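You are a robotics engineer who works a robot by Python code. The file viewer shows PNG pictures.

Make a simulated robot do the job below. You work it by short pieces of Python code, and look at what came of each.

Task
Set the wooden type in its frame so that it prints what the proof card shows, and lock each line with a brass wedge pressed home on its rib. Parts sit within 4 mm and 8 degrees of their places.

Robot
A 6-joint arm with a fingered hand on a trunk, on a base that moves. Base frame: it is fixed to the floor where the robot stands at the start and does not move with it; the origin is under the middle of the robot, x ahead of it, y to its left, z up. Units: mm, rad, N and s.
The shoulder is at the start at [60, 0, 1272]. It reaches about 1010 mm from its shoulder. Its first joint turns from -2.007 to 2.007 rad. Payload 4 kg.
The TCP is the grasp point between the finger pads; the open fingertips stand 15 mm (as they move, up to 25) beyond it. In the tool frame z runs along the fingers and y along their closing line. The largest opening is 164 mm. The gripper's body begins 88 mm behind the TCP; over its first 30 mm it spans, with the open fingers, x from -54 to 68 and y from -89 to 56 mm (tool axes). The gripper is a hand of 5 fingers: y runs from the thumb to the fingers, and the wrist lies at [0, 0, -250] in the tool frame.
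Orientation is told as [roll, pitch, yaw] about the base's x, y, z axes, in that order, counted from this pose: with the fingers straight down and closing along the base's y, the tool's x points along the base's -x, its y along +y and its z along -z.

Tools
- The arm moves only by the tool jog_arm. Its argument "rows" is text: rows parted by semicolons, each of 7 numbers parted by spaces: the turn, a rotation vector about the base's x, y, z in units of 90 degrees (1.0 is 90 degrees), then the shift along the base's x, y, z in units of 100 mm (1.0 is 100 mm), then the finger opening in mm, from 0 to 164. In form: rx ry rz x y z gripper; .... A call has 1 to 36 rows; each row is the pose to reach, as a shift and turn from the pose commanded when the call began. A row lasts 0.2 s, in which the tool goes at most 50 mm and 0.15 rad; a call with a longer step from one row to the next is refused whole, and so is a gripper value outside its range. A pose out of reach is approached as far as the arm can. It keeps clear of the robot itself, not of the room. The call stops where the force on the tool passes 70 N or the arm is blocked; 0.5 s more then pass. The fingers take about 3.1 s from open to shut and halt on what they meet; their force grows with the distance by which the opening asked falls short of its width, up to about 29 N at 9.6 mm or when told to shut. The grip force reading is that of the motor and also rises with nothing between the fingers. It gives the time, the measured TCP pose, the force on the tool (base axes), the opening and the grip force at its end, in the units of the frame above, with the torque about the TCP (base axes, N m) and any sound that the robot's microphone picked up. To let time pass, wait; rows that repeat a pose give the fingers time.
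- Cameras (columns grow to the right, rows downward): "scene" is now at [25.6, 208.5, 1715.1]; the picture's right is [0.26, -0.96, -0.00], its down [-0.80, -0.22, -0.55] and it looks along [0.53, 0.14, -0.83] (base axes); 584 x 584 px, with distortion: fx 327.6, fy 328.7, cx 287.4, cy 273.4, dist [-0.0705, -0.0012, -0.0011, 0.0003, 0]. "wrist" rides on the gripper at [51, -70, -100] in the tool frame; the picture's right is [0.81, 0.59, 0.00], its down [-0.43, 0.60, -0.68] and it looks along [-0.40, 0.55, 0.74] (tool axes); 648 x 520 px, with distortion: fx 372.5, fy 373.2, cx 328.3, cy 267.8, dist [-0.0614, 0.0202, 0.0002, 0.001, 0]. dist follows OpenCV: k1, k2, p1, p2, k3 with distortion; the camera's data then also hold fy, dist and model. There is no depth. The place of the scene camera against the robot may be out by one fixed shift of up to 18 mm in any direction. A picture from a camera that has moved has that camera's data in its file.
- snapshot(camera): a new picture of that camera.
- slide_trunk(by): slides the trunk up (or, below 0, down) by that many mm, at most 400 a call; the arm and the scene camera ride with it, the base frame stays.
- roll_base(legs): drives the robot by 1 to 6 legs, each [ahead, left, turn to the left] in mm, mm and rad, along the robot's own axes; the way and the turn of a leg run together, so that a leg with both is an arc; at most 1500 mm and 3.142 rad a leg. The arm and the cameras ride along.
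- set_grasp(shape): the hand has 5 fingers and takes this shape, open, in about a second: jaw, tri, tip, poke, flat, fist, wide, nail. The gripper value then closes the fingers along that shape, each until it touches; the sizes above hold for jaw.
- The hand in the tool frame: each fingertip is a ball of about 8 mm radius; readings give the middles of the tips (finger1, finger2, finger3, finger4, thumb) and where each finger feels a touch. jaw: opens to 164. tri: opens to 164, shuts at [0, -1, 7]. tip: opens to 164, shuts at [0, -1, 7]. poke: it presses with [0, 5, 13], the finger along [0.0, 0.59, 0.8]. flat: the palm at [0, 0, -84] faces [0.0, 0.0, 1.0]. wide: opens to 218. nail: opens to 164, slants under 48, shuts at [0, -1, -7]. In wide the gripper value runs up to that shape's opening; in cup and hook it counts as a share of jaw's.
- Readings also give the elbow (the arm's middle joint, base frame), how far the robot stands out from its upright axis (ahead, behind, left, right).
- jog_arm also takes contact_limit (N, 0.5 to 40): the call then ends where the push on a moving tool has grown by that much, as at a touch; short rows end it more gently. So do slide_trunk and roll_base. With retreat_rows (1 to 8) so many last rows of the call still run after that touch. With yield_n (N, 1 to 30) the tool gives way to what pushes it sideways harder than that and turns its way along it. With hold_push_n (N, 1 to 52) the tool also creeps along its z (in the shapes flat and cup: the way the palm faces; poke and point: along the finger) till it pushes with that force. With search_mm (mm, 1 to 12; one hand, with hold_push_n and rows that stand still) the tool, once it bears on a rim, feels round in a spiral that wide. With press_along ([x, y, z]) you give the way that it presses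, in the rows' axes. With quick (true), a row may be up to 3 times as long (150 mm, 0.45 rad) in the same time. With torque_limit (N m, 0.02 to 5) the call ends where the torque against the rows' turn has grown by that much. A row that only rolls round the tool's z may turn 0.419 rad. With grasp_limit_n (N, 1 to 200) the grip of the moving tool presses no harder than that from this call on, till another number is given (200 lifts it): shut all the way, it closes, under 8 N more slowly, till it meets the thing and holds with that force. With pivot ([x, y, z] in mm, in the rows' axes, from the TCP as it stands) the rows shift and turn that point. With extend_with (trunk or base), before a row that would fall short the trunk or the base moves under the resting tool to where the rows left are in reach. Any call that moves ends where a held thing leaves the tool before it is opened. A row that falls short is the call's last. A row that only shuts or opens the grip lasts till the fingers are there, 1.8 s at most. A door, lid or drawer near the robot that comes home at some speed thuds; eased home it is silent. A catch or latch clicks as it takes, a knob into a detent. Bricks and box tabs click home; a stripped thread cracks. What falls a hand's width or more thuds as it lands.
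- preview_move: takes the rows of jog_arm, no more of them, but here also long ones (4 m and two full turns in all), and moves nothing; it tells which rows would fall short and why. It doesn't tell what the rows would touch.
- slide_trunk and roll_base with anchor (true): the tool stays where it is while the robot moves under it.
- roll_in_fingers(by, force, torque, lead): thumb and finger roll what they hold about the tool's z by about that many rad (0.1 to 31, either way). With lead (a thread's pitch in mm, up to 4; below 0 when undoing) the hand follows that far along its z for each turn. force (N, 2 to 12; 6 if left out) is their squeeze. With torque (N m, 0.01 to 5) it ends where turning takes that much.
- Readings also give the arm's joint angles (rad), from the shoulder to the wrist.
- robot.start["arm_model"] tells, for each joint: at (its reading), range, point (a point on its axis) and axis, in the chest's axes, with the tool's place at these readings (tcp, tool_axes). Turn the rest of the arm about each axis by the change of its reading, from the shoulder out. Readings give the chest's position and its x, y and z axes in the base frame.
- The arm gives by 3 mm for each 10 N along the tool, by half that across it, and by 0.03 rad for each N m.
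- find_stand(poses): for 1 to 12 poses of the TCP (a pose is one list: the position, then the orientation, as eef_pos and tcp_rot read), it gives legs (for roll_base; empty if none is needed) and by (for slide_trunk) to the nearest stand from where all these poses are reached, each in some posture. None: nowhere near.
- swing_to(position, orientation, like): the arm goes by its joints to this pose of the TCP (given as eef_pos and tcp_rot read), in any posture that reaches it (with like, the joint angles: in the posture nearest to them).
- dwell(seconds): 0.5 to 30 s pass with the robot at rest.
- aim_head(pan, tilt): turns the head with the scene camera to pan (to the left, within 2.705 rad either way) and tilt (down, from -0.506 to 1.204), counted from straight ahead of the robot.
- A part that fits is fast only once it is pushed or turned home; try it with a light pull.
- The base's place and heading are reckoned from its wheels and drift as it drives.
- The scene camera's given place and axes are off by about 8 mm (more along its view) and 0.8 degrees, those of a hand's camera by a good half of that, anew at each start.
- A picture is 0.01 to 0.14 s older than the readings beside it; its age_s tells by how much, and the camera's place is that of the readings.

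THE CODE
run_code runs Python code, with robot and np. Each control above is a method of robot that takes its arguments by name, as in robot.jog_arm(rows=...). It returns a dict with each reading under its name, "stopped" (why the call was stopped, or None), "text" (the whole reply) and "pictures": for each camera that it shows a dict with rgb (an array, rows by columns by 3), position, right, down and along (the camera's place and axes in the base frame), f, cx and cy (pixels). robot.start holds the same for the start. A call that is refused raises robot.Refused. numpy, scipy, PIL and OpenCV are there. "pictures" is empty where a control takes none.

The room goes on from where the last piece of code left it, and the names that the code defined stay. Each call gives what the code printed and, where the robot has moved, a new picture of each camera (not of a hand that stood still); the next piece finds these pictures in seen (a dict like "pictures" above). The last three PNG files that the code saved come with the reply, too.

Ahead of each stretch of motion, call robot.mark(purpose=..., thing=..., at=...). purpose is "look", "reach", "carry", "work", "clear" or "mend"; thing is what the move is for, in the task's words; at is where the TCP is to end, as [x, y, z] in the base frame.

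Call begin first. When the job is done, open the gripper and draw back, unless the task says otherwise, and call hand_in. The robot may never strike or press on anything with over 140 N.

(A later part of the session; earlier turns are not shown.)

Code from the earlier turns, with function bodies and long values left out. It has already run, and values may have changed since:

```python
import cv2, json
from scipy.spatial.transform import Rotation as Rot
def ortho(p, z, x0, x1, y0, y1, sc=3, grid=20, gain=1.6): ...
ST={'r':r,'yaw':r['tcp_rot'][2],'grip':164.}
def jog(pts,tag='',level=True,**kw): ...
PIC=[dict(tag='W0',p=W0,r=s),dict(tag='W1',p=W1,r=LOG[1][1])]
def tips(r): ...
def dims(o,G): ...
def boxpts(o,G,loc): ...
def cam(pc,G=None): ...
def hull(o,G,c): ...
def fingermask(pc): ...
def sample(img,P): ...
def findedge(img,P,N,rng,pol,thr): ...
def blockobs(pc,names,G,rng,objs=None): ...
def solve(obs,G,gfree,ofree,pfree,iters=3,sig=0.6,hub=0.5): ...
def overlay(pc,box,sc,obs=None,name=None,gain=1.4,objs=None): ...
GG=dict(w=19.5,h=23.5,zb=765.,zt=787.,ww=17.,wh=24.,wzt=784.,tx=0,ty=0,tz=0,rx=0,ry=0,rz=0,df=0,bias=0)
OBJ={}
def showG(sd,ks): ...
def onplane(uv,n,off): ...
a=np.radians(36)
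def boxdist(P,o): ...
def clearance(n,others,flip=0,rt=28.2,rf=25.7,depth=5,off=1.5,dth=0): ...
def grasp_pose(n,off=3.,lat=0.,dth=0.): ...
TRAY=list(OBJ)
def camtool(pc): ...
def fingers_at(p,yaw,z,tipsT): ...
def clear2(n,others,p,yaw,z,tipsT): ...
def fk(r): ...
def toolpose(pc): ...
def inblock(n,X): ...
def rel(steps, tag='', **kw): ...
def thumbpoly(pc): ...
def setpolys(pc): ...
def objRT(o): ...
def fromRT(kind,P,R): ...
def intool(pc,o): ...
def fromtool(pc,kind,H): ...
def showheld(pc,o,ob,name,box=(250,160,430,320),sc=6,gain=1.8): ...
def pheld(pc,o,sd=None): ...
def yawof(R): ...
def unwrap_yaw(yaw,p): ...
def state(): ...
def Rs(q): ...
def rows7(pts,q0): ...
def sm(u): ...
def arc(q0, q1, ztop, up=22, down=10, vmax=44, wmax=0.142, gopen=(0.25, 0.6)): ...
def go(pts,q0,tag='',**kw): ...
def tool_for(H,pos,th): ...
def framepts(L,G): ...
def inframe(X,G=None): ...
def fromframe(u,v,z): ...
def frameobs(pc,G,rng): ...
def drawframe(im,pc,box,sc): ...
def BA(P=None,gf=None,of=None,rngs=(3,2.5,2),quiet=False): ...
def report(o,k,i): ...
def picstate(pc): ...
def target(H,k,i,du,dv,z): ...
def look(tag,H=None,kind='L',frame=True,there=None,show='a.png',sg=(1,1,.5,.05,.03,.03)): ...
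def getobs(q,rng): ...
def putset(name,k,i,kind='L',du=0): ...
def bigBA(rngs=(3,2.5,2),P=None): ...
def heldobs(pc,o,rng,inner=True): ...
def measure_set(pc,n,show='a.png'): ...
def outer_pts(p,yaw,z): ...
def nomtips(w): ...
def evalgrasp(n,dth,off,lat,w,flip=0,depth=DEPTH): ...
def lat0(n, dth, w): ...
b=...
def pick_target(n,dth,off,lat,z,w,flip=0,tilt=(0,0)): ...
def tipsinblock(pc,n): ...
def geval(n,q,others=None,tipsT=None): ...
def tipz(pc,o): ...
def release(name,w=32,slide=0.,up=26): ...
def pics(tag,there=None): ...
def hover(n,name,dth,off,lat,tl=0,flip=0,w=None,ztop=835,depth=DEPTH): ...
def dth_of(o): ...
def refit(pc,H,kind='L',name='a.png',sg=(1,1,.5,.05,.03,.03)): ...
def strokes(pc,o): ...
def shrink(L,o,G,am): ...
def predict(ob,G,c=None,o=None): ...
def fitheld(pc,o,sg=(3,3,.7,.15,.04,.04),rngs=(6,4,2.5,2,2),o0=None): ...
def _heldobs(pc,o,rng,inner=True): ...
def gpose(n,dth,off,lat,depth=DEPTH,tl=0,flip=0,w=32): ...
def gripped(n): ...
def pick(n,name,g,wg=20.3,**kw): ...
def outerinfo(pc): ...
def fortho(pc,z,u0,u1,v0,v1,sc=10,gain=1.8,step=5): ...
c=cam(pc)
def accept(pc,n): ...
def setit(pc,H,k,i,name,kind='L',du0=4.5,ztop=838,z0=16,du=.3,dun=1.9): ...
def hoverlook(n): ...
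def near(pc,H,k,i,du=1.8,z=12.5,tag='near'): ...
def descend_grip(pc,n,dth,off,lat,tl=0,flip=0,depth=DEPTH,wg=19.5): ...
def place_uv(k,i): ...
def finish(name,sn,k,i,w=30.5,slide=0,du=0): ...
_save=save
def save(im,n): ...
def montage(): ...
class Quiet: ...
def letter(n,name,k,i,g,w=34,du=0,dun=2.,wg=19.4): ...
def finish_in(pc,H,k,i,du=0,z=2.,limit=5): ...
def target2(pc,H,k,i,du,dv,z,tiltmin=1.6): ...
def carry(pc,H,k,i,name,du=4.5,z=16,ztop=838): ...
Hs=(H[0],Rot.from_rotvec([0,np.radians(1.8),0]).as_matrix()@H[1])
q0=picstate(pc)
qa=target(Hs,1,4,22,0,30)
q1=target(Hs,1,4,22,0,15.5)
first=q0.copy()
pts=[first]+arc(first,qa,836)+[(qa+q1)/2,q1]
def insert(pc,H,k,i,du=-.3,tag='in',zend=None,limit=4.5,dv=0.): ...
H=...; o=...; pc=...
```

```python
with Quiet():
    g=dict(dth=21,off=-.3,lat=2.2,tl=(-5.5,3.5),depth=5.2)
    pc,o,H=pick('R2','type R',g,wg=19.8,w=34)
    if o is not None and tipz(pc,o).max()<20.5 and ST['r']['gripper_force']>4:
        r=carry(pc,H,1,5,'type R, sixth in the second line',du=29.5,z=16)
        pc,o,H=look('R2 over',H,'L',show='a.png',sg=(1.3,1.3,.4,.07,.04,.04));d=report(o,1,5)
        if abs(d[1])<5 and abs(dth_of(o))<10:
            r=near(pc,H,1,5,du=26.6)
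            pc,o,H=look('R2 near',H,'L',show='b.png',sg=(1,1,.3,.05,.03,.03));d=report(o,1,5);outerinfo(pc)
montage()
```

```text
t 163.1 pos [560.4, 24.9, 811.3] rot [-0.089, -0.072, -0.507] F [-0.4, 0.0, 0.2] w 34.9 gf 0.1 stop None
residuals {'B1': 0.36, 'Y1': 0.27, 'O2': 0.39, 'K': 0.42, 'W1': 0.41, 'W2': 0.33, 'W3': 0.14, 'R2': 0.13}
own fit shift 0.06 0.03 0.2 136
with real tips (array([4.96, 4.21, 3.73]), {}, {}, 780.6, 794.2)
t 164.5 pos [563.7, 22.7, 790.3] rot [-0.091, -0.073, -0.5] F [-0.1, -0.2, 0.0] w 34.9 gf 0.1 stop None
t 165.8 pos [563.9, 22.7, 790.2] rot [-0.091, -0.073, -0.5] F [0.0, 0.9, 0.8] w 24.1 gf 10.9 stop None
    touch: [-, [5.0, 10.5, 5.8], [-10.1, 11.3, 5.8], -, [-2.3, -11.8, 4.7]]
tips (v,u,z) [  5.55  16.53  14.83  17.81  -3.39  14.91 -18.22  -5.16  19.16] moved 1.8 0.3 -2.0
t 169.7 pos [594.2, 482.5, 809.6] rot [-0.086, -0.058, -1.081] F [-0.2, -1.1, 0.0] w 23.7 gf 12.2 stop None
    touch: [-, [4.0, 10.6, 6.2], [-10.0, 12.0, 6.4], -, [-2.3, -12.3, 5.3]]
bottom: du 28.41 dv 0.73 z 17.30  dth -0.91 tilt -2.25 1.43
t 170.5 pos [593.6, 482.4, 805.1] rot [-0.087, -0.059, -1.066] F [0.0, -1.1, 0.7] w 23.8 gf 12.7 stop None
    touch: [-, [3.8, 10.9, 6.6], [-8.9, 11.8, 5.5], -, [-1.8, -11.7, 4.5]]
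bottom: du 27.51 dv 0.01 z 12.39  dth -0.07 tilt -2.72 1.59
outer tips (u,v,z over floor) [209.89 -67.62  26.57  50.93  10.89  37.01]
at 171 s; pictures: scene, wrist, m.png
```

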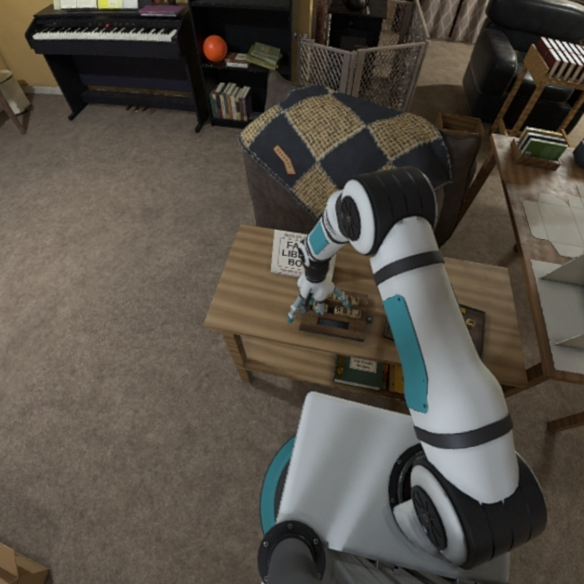

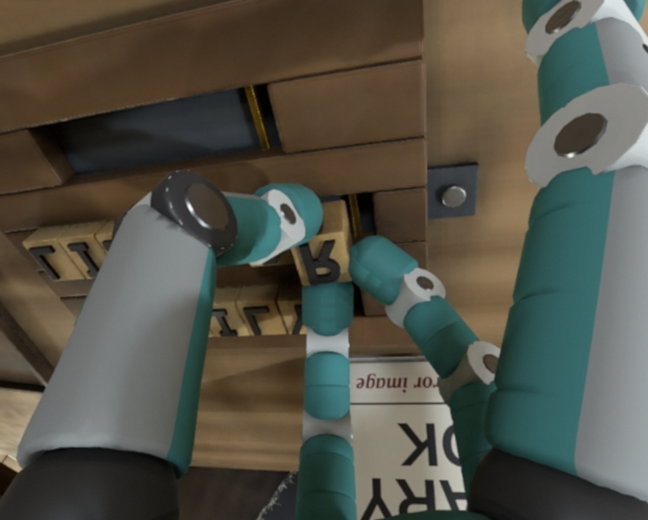

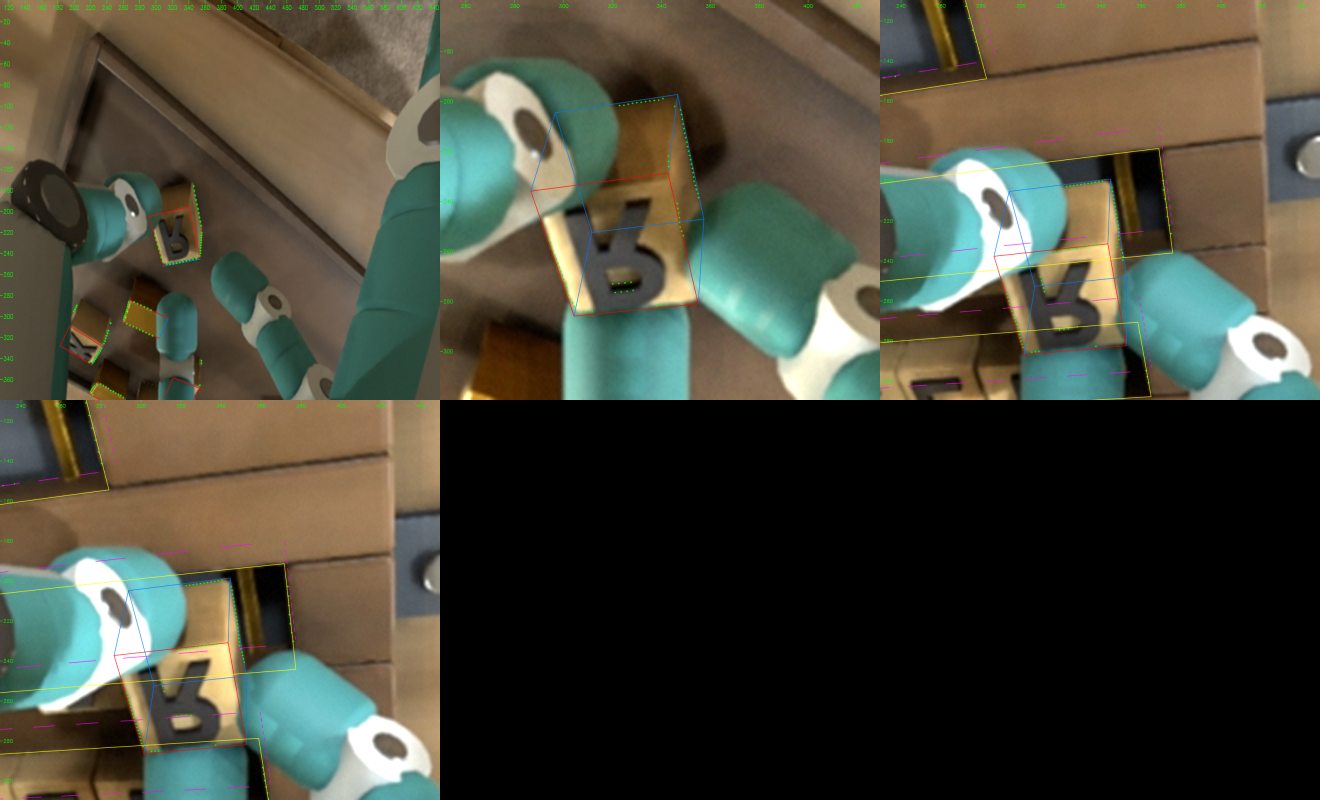

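```python
with Quiet():
    T=lambda du,z:target2(pc,H,1,5,du,0,z,99)[1];q0=picstate(pc)
    pts=[T(27.2,11),T(27,6.3),T(22,6),T(14,6),T(6,6),T(1,5.5),T(-.5,4.)]
    r=go(pts,q0,'R2 slide',contact_limit=4.5)
    pc,o,H=look('R2 in',H,'L',show='c.png',sg=(.7,.7,.3,.03,.02,.02));d=report(o,1,5);outerinfo(pc)
montage()
```

```text
t 172.8 pos [593.9, 453.6, 796.2] rot [-0.088, -0.059, -1.066] F [0.9, -0.4, 0.1] w 24.4 gf 14.0 stop None
    touch: [-, [3.0, 11.6, 5.9], [-8.8, 11.3, 4.9], -, [-1.6, -12.6, 4.6]]
bottom: du -0.70 dv -0.25 z 4.12  dth -0.21 tilt -3.04 0.72
outer tips (u,v,z over floor) [182.22 -67.83  18.06  23.06  10.26  28.73]
at 173 s; pictures: scene, wrist, m.png
```

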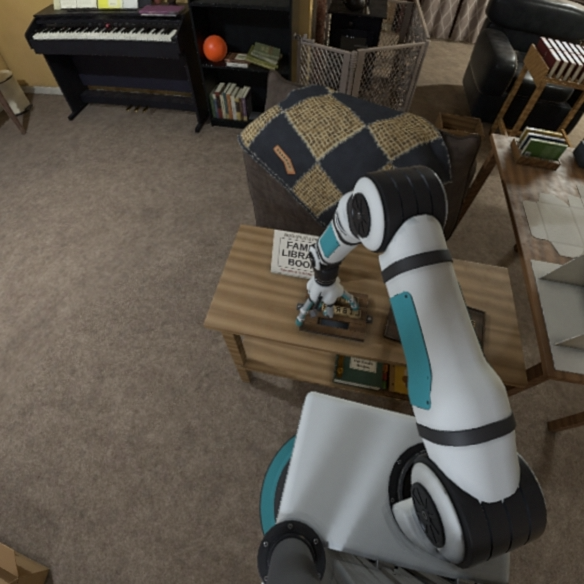

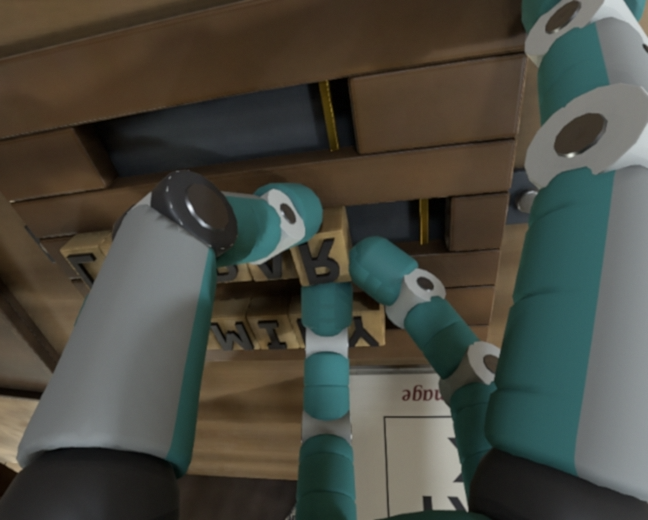

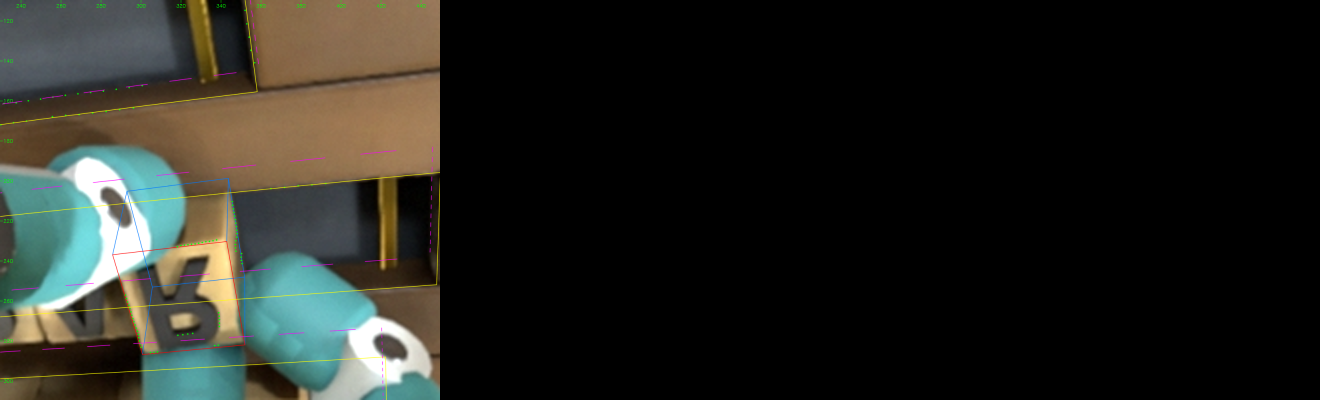

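```python
with Quiet():
    m=OBJ['sA2'];p=fromframe(*place_uv(1,4),0);m.update(x=p[0],y=p[1]-.5)
    pc=finish('type R','sR2',1,5,du=-.7)
montage()
for dth in(-15,-18,-21):
    for off in(0,.5): print(dth,off,geval('Y1',gpose('Y1',dth,off,2.4,4.4,(-4.5,-2),1,w=30.5)))
ph=[q for q in PIC if q['tag']=='A1 grip'][0];im1=ortho(cam(ph),791,640,740,-10,160,4,gain=1.8)
ph=[q for q in PIC if q['tag']=='L1 hover'][0];im2=ortho(cam(ph),791,640,740,-30,90,4,gain=1.8)
_save(np.hstack([im1,im2]),'d.png')
```

```text
t 174.7 pos [594.5, 454.4, 821.9] rot [-0.087, -0.059, -1.063] F [-0.5, 0.0, 0.0] w 30.7 gf 0.1 stop None
bottom: du -0.65 dv -0.50 z -0.06  dth 0.33 tilt -0.51 -0.19
-15 0 (array([1.15, 2.17, 1.86]), {'O2': 0.2}, {}, 793.7, 780.3)
-15 0.5 (array([0.65, 2.08, 2.36]), {'O2': 0.0}, {}, 793.7, 780.3)
-18 0 (array([1.54, 2.73, 1.52]), {'O2': -0.5}, {}, 793.6, 780.7)
-18 0.5 (array([1.04, 2.68, 2.02]), {'O2': -0.8}, {}, 793.6, 780.7)
-21 0 (array([1.88, 3.33, 1.12]), {'O2': -0.9}, {}, 793.4, 781.1)
-21 0.5 (array([1.38, 3.33, 1.62]), {'O2': -1.3}, {}, 793.4, 781.1)
at 175 s; pictures: scene, wrist, m.png, d.png
```

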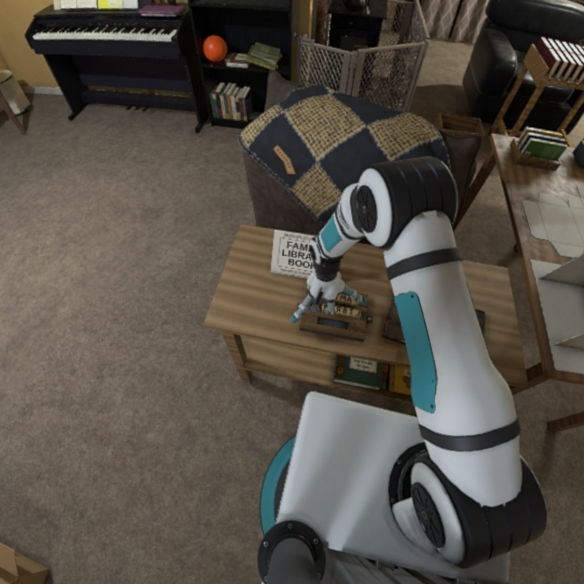

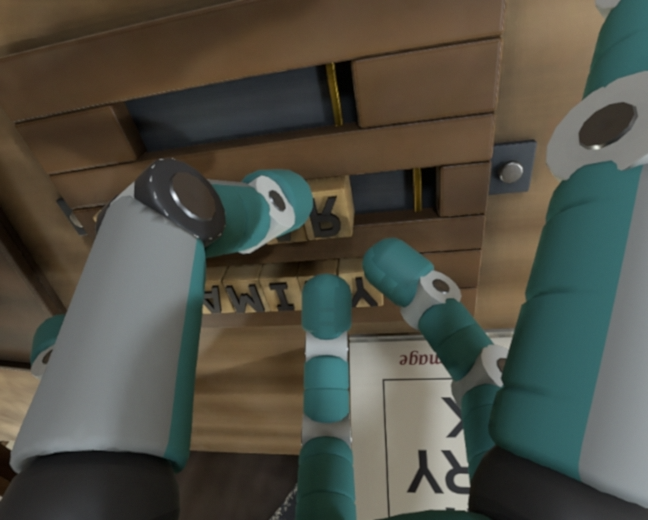

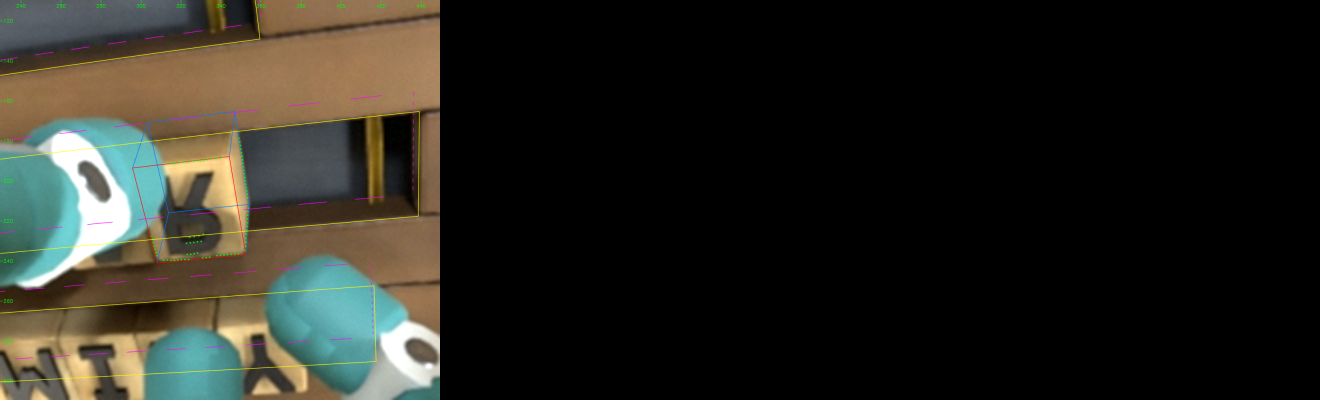

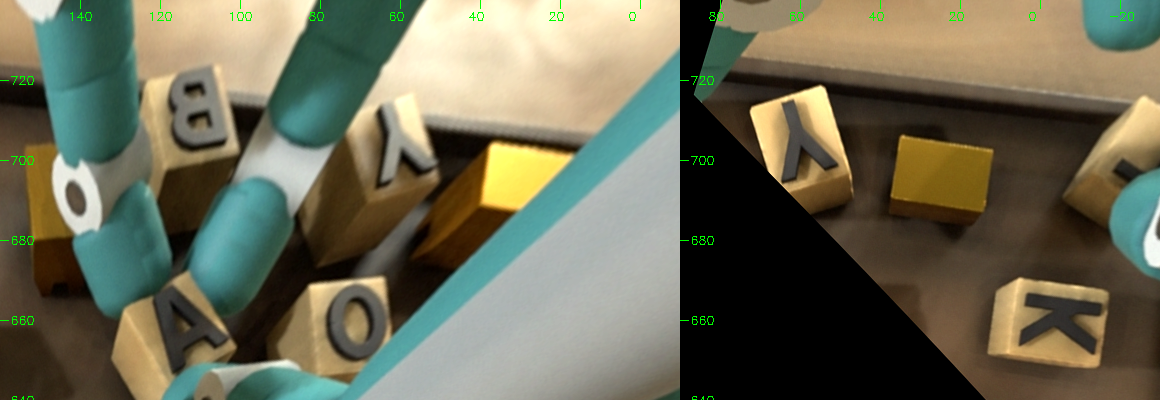

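```python
with Quiet():
    g=dict(dth=-17,off=.1,lat=2.4,tl=(-4.5,-2),flip=1,depth=4.8)
    pc,o,H=pick('Y1','type Y',g,wg=19.8)
    if o is not None and tipz(pc,o).max()<20.5 and ST['r']['gripper_force']>4:
        r=carry(pc,H,1,6,'type Y, last in the second line',du=4.5,z=17)
        pc,o,H=look('Y1 over',H,'L',show='a.png',sg=(1.3,1.3,.4,.07,.04,.04));d=report(o,1,6);outerinfo(pc)
montage()
```

```text
t 177.4 pos [706.3, 53.8, 810.5] rot [-0.058, 0.066, -1.568] F [1.1, 0.3, -0.2] w 31.3 gf 0.2 stop None
residuals {'B1': 0.29, 'Y1': 0.41, 'O2': 0.54, 'W1': 0.56, 'W2': 0.92, 'W3': 0.16}
own fit shift -0.36 -0.13 -0.4 133
with real tips (array([1.37, 2.34, 1.62]), {'O2': -1.3}, {}, 793.2, 780.1)
t 178.8 pos [707.8, 57.4, 789.5] rot [-0.058, 0.063, -1.578] F [-0.2, -0.4, -0.4] w 31.3 gf 0.0 stop None
t 179.9 pos [707.7, 57.1, 789.3] rot [-0.058, 0.063, -1.578] F [0.5, 0.5, 0.4] w 25.8 gf 12.7 stop None
    touch: [-, [10.2, 11.8, 6.7], [-5.4, 9.2, 4.0], -, [2.0, -10.9, 5.1]]
tips (v,u,z) [-17.08  -2.79  15.66  -4.69  14.74  17.9   16.97  -4.5   18.38] moved 2.9 -0.1 5.1
t 185.5 pos [599.0, 480.0, 810.4] rot [-0.046, 0.073, 1.196] F [-0.7, -0.3, 0.6] w 24.7 gf 15.0 stop None
    touch: [-, [9.0, 10.6, 6.5], [-3.2, 11.0, 5.3], -, [1.7, -12.4, 5.2]]
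bottom: du 4.86 dv 1.76 z 16.71  dth -2.20 tilt -1.06 -0.94
outer tips (u,v,z over floor) [ 47.65  -6.57  41.86 208.63  66.92  28.04]
at 186 s; pictures: scene, wrist, m.png
```

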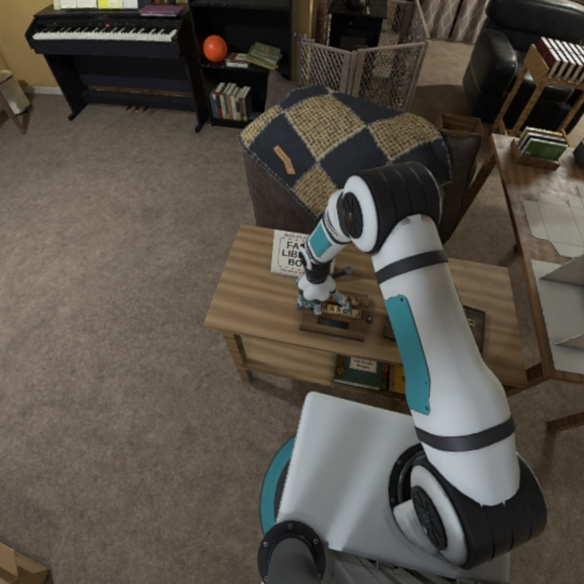

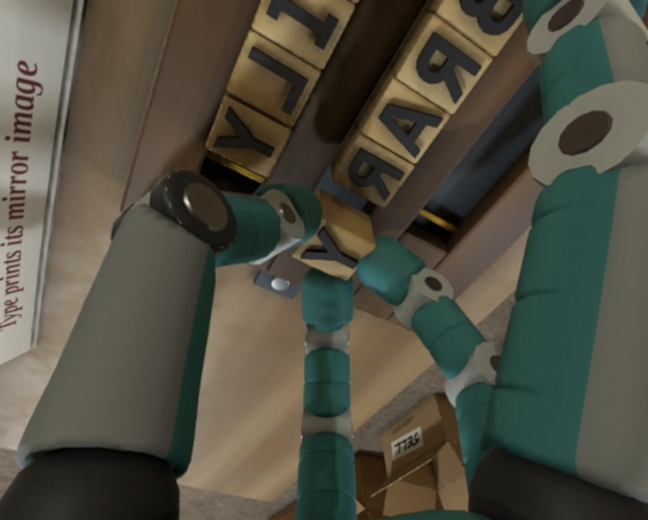

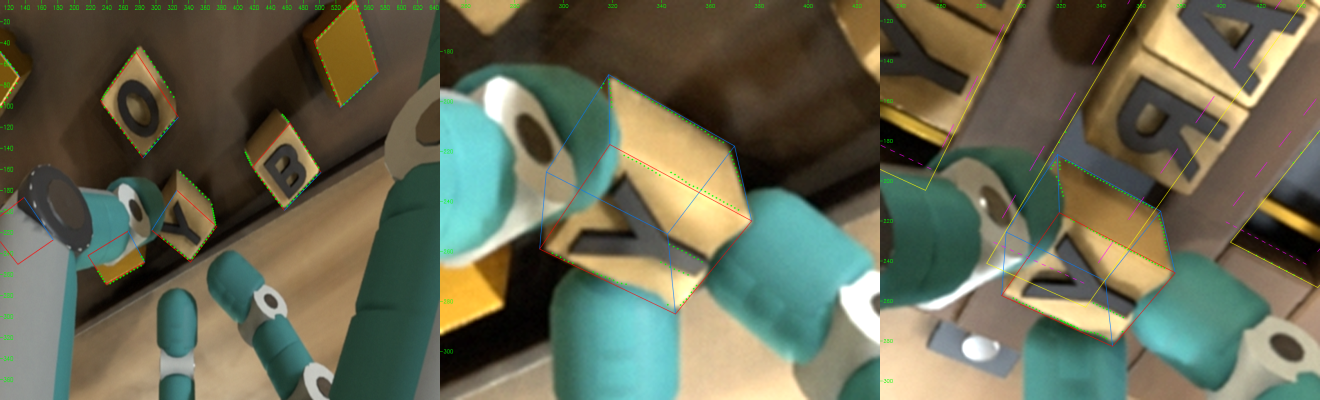

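```python
with Quiet():
    r=near(pc,H,1,6,du=1.5)
    pc,o,H=look('Y1 near',H,'L',show='b.png',sg=(1,1,.3,.05,.03,.03));d=report(o,1,6)
    if not r['stopped'] and abs(d[1])<1 and abs(dth_of(o))<3.5 and d[0]>-.5:
        r=insert(pc,H,1,6,du=-1.4)
        pc,o,H=look('Y1 in',H,'L',show='c.png',sg=(.7,.7,.3,.03,.02,.02));d=report(o,1,6);outerinfo(pc)
montage()
```

```text
t 186.6 pos [595.7, 476.6, 805.1] rot [-0.045, 0.076, 1.234] F [0.7, 0.6, -0.1] w 24.7 gf 14.6 stop None
    touch: [-, [9.1, 11.2, 6.4], [-2.6, 11.1, 5.1], -, [2.3, -12.8, 4.7]]
bottom: du 1.61 dv -1.01 z 11.69  dth -1.29 tilt -0.95 -1.73
at 187 s; pictures: scene, wrist, m.png
```

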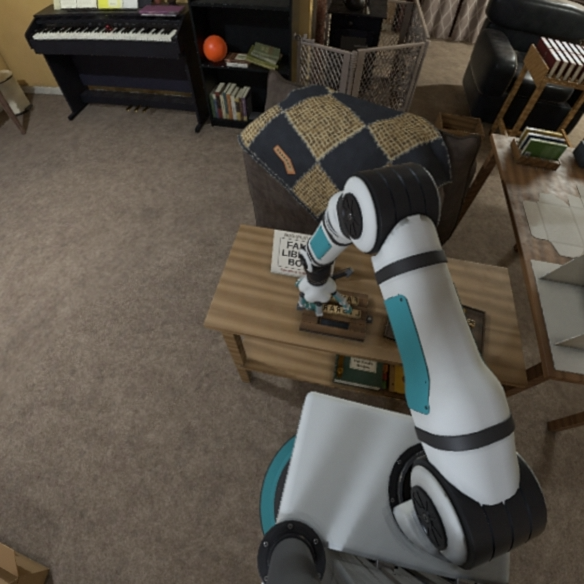

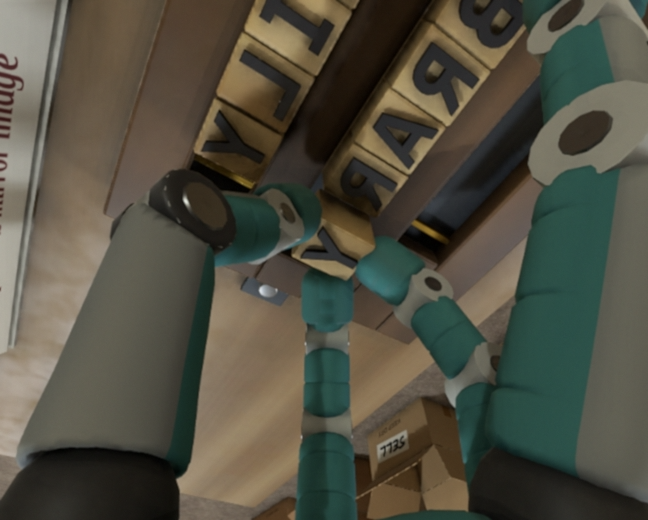

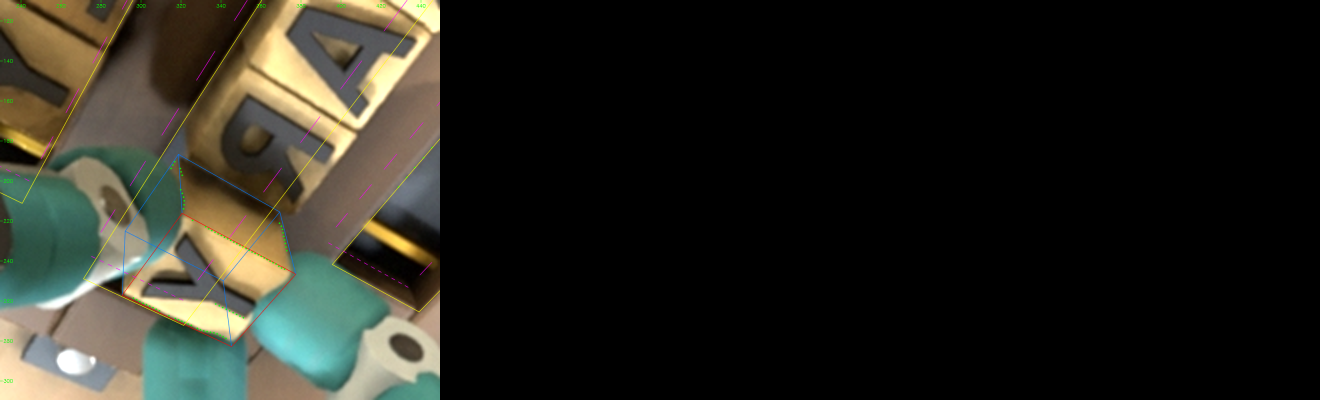

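```python
import inspect
with Quiet():
    r=insert(pc,H,1,6,du=-1.2,dv=-0.1)
print(r['stopped'],r['force'] if 'force' in r else '')
pc,o,H=look('Y1 in',H,'L',show='c.png',sg=(.7,.7,.3,.03,.02,.02));d=report(o,1,6);outerinfo(pc)
montage()
```

```text
t 187.8 pos [595.2, 474.6, 795.4] rot [-0.048, 0.076, 1.258] F [0.2, 0.9, 0.0] w 24.0 gf 13.0 stop None
    touch: [[88.3, -29.5, 12.2], [8.0, 10.1, 6.0], [-4.4, 11.6, 5.8], -, [1.4, -12.6, 4.9]]
None [0.2, 0.9, 0.0]
e [-0.52  0.1  -1.03] [-0.03 -1.23 -0.59] tool [595.64 474.47 794.47] [ -49.09   75.44 1257.55] sd [0.27 0.34 0.38]
held: [594.67 471.56   4.54] th 2.9 tilt -0.8 -1.7 | in tool [ 1.4   1.11 22.15] turn -159.4 up [  4.06  -0.92 -57.15] [0.37 0.28 0.28 0.69 0.62 0.95]
bottom: du -0.52 dv -1.00 z 1.41  dth -0.10 tilt -0.83 -1.72
outer tips (u,v,z over floor) [ 41.9   -4.2   26.72 207.03  59.41  12.87]
at 188 s; pictures: scene, wrist, m.png
```

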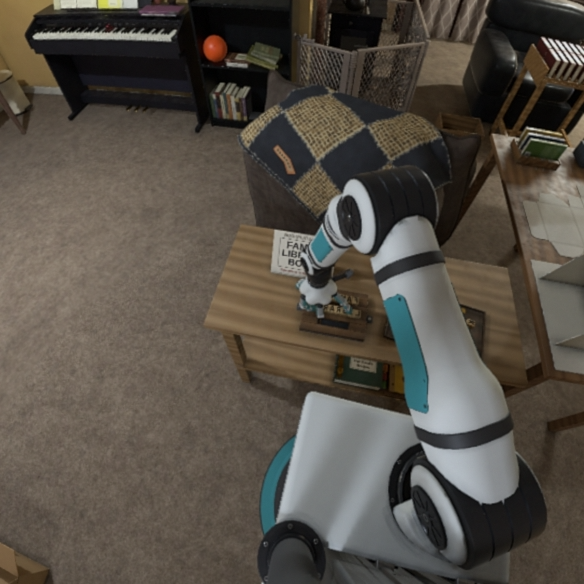

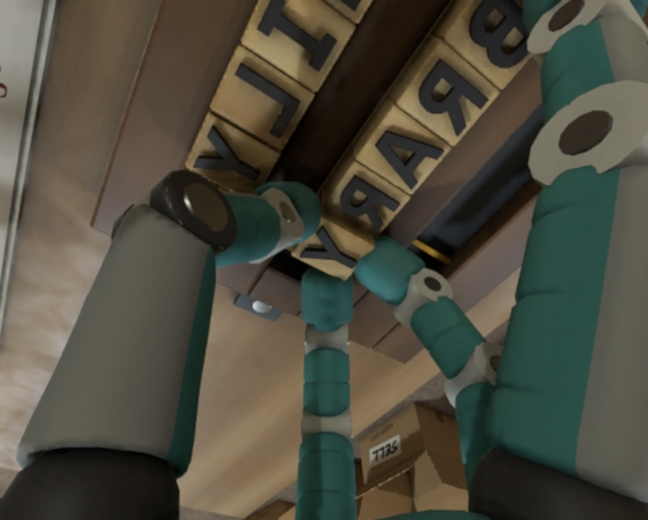

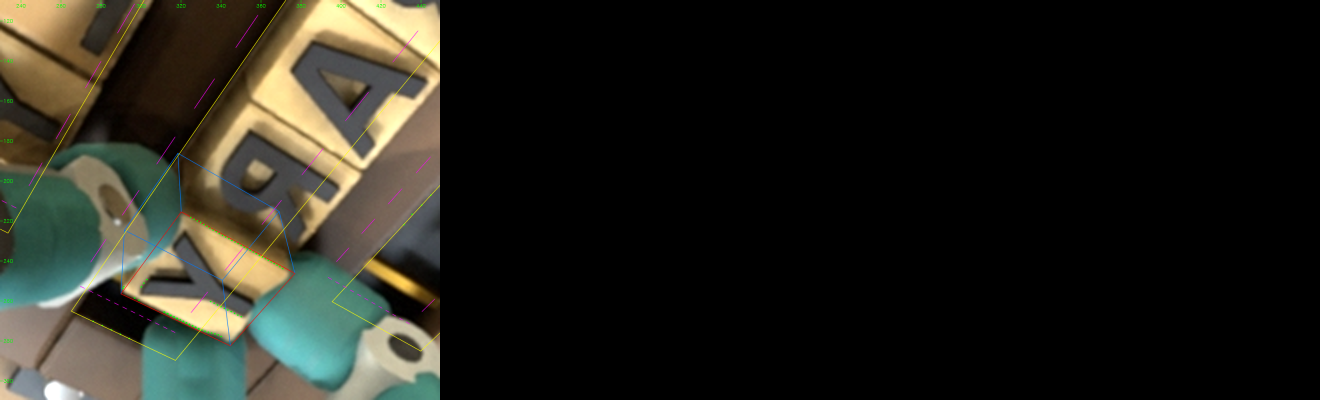

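```python
with Quiet():
    pc=finish('type Y','sY2',1,6,du=-.6)
print(OBJ['sY2']); print(inframe([OBJ['sY2']['x'],OBJ['sY2']['y'],771])[:2]-place_uv(1,6))
print(TRAY)
montage()
```

```text
t 189.7 pos [595.6, 473.1, 821.3] rot [-0.048, 0.076, 1.258] F [0.6, -0.6, -0.4] w 29.2 gf 0.0 stop None
bottom: du 0.44 dv 0.52 z 0.03  dth -0.71 tilt -0.16 -0.07
{'kind': 'L', 'x': np.float64(596.1422357670999), 'y': np.float64(472.601468528055), 'th': np.float64(0.03912664771998952), 'set': True, 'k': 1, 'i': 6}
[0.44 0.52]
['B1', 'O1', 'O2', 'K', 'W1', 'W2', 'W3']
at 190 s; pictures: scene, wrist, m.png
```

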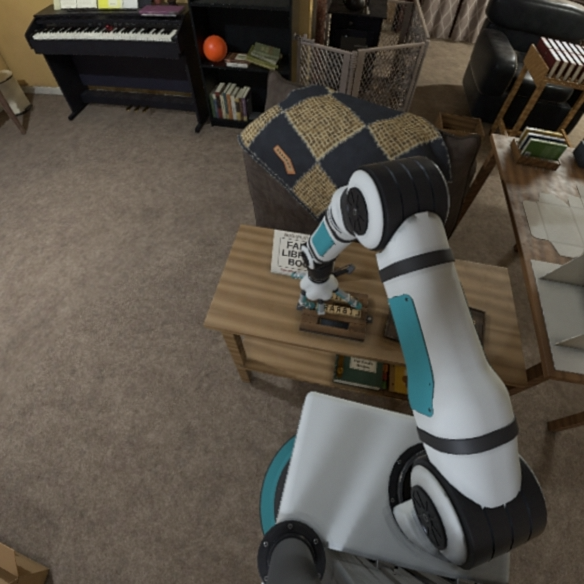

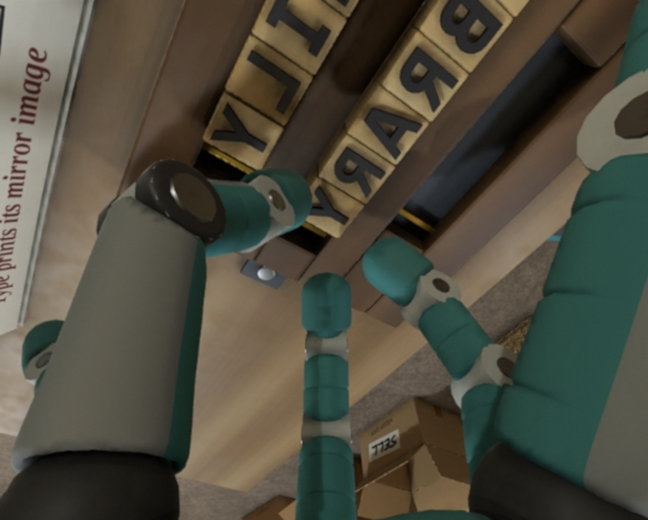

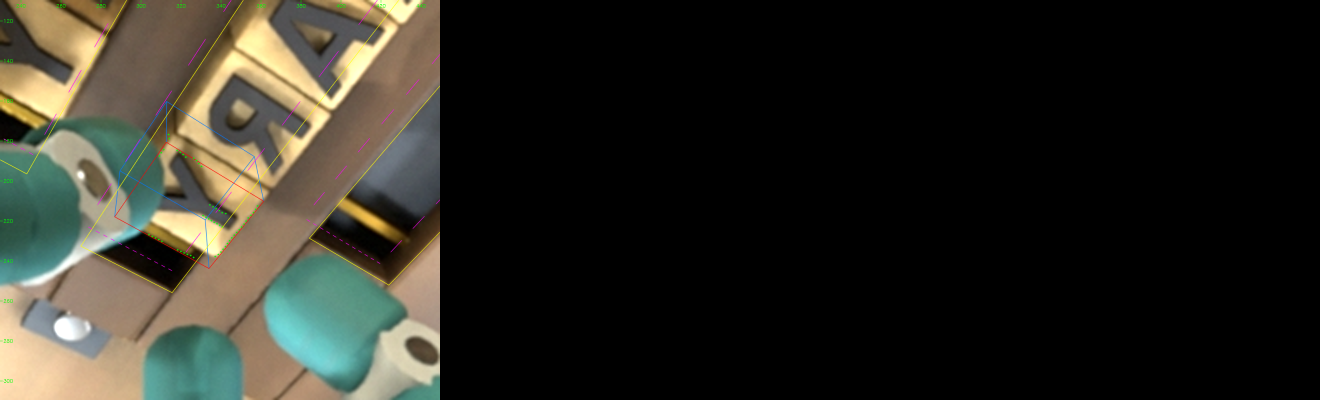

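```python
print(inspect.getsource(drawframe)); print(GG)
a=fortho(pc,3,95,170,-62,62,sc=7,gain=2.2);b=fortho(pc,21,95,170,-62,62,sc=7,gain=1.5);c=fortho(pc,9.6,95,170,-62,62,sc=7,gain=2.2)
_save(np.hstack([a,c,b]),'a.png')
print(pc['e'])
```

```text
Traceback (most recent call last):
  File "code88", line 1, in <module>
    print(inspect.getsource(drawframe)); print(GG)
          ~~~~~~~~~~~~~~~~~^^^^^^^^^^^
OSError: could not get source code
at 190 s; pictures: none, as the robot has not moved
```

```python
print(GG)
a=fortho(pc,3,95,170,-62,62,sc=7,gain=2.2);b=fortho(pc,21,95,170,-62,62,sc=7,gain=1.5);c=fortho(pc,9.6,95,170,-62,62,sc=7,gain=2.2)
_save(np.hstack([a,c,b]),'a.png')
print(pc['e'])
```

```text
{'w': np.float64(20.15312423393164), 'h': np.float64(24.182657585227684), 'zb': np.float64(767.9226365780489), 'zt': np.float64(789.1459547853607), 'ww': np.float64(16.13333972686549), 'wh': np.float64(24.19541501412912), 'wzt': np.float64(788.4020838547165), 'tx': np.float64(0.6500461867337782), 'ty': np.float64(1.072976464518281), 'tz': np.float64(-1.5356182687441324), 'rx': np.float64(-0.004778463218066253), 'ry': np.float64(-0.0036564940565652474), 'rz': np.float64(0.002485474624931114), 'df': np.float64(-0.00016356932204022757), 'bias': np.float64(0.09632745180047973), 'fx': np.float64(602.6233948605683), 'fy': np.float64(339.7205934075929), 'fth': np.float64(0.05148711855651433), 'zf': np.float64(780.7095332267132), 'zs': np.float64(771.0567722416264), 'sw': np.float64(25.30050365864639), 'v0': np.float64(44.12857175801235), 'v2': np.float64(-44.25438027826823), 'uR0': np.float64(10.021200566662243), 'uR2': np.float64(30.56163134974297), 'uL0': np.float64(150.04348151012508), 'uL1': np.float64(160.2439407906288), 'uL2': np.float64(129.79368823095476), 'rho':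 np.float64(1.0237025932844985)}
[-0.17 -0.76 -0.65 -0.   -0.   -0.  ]
at 190 s; pictures: a.png
```

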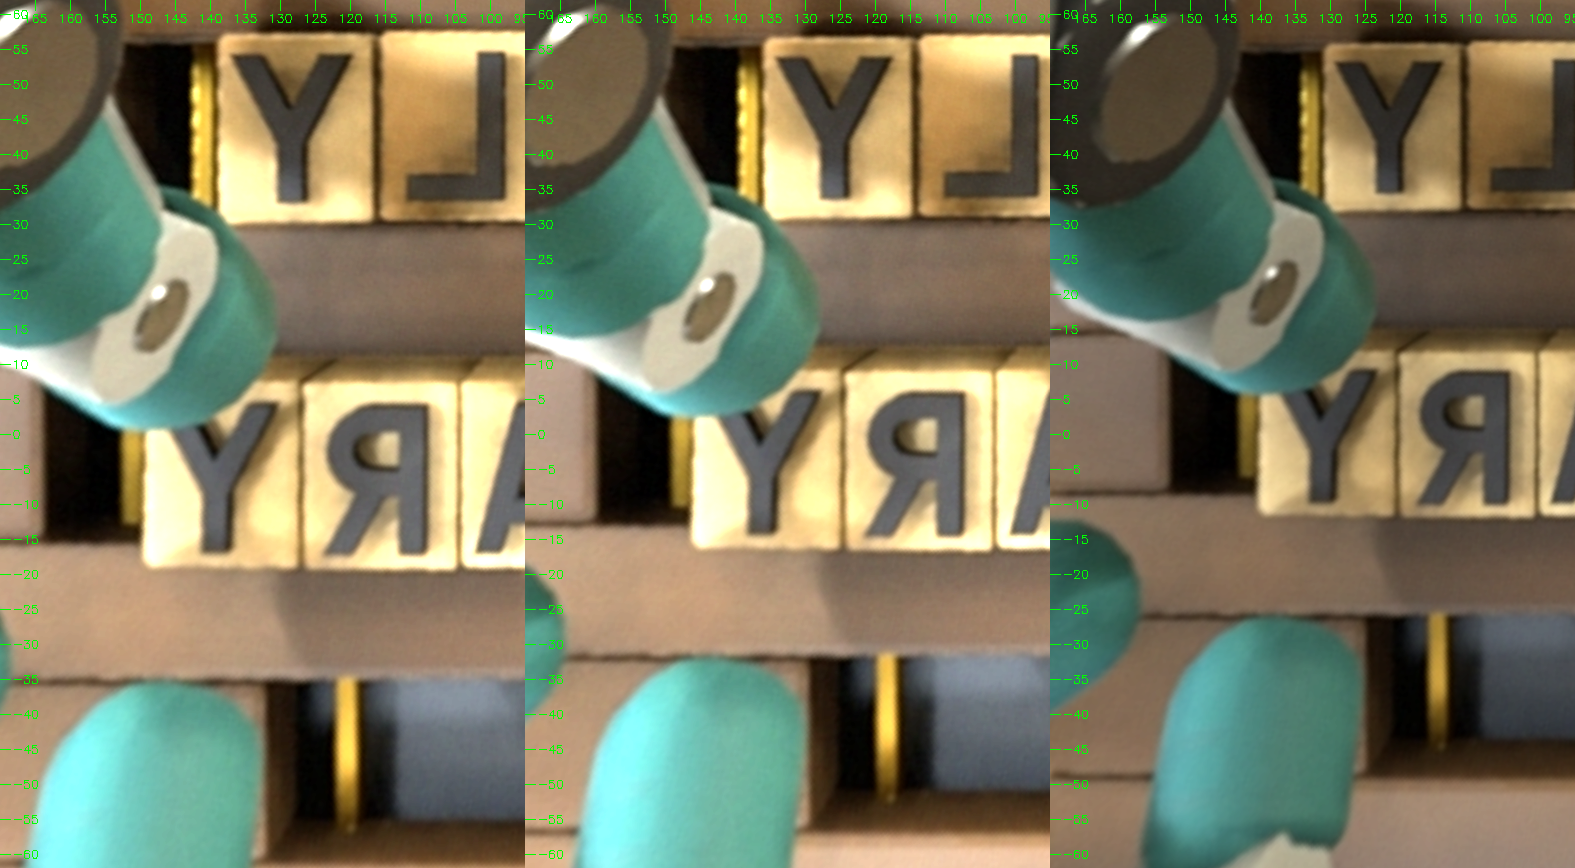

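```python
im=pc['p']['rgb'][0:280,180:540]
im=cv2.resize(im,None,fx=4,fy=4,interpolation=cv2.INTER_CUBIC)
_save(np.clip(im*1.4,0,255).astype(np.uint8),'a.png')
c=cam(pc);print(inframe(c['position']))
_save(fortho(pc,21,40,150,-20,62,sc=12,gain=1.3),'b.png')
```

```text
[ 69.97  45.   158.69]
at 190 s; pictures: a.png, b.png
```

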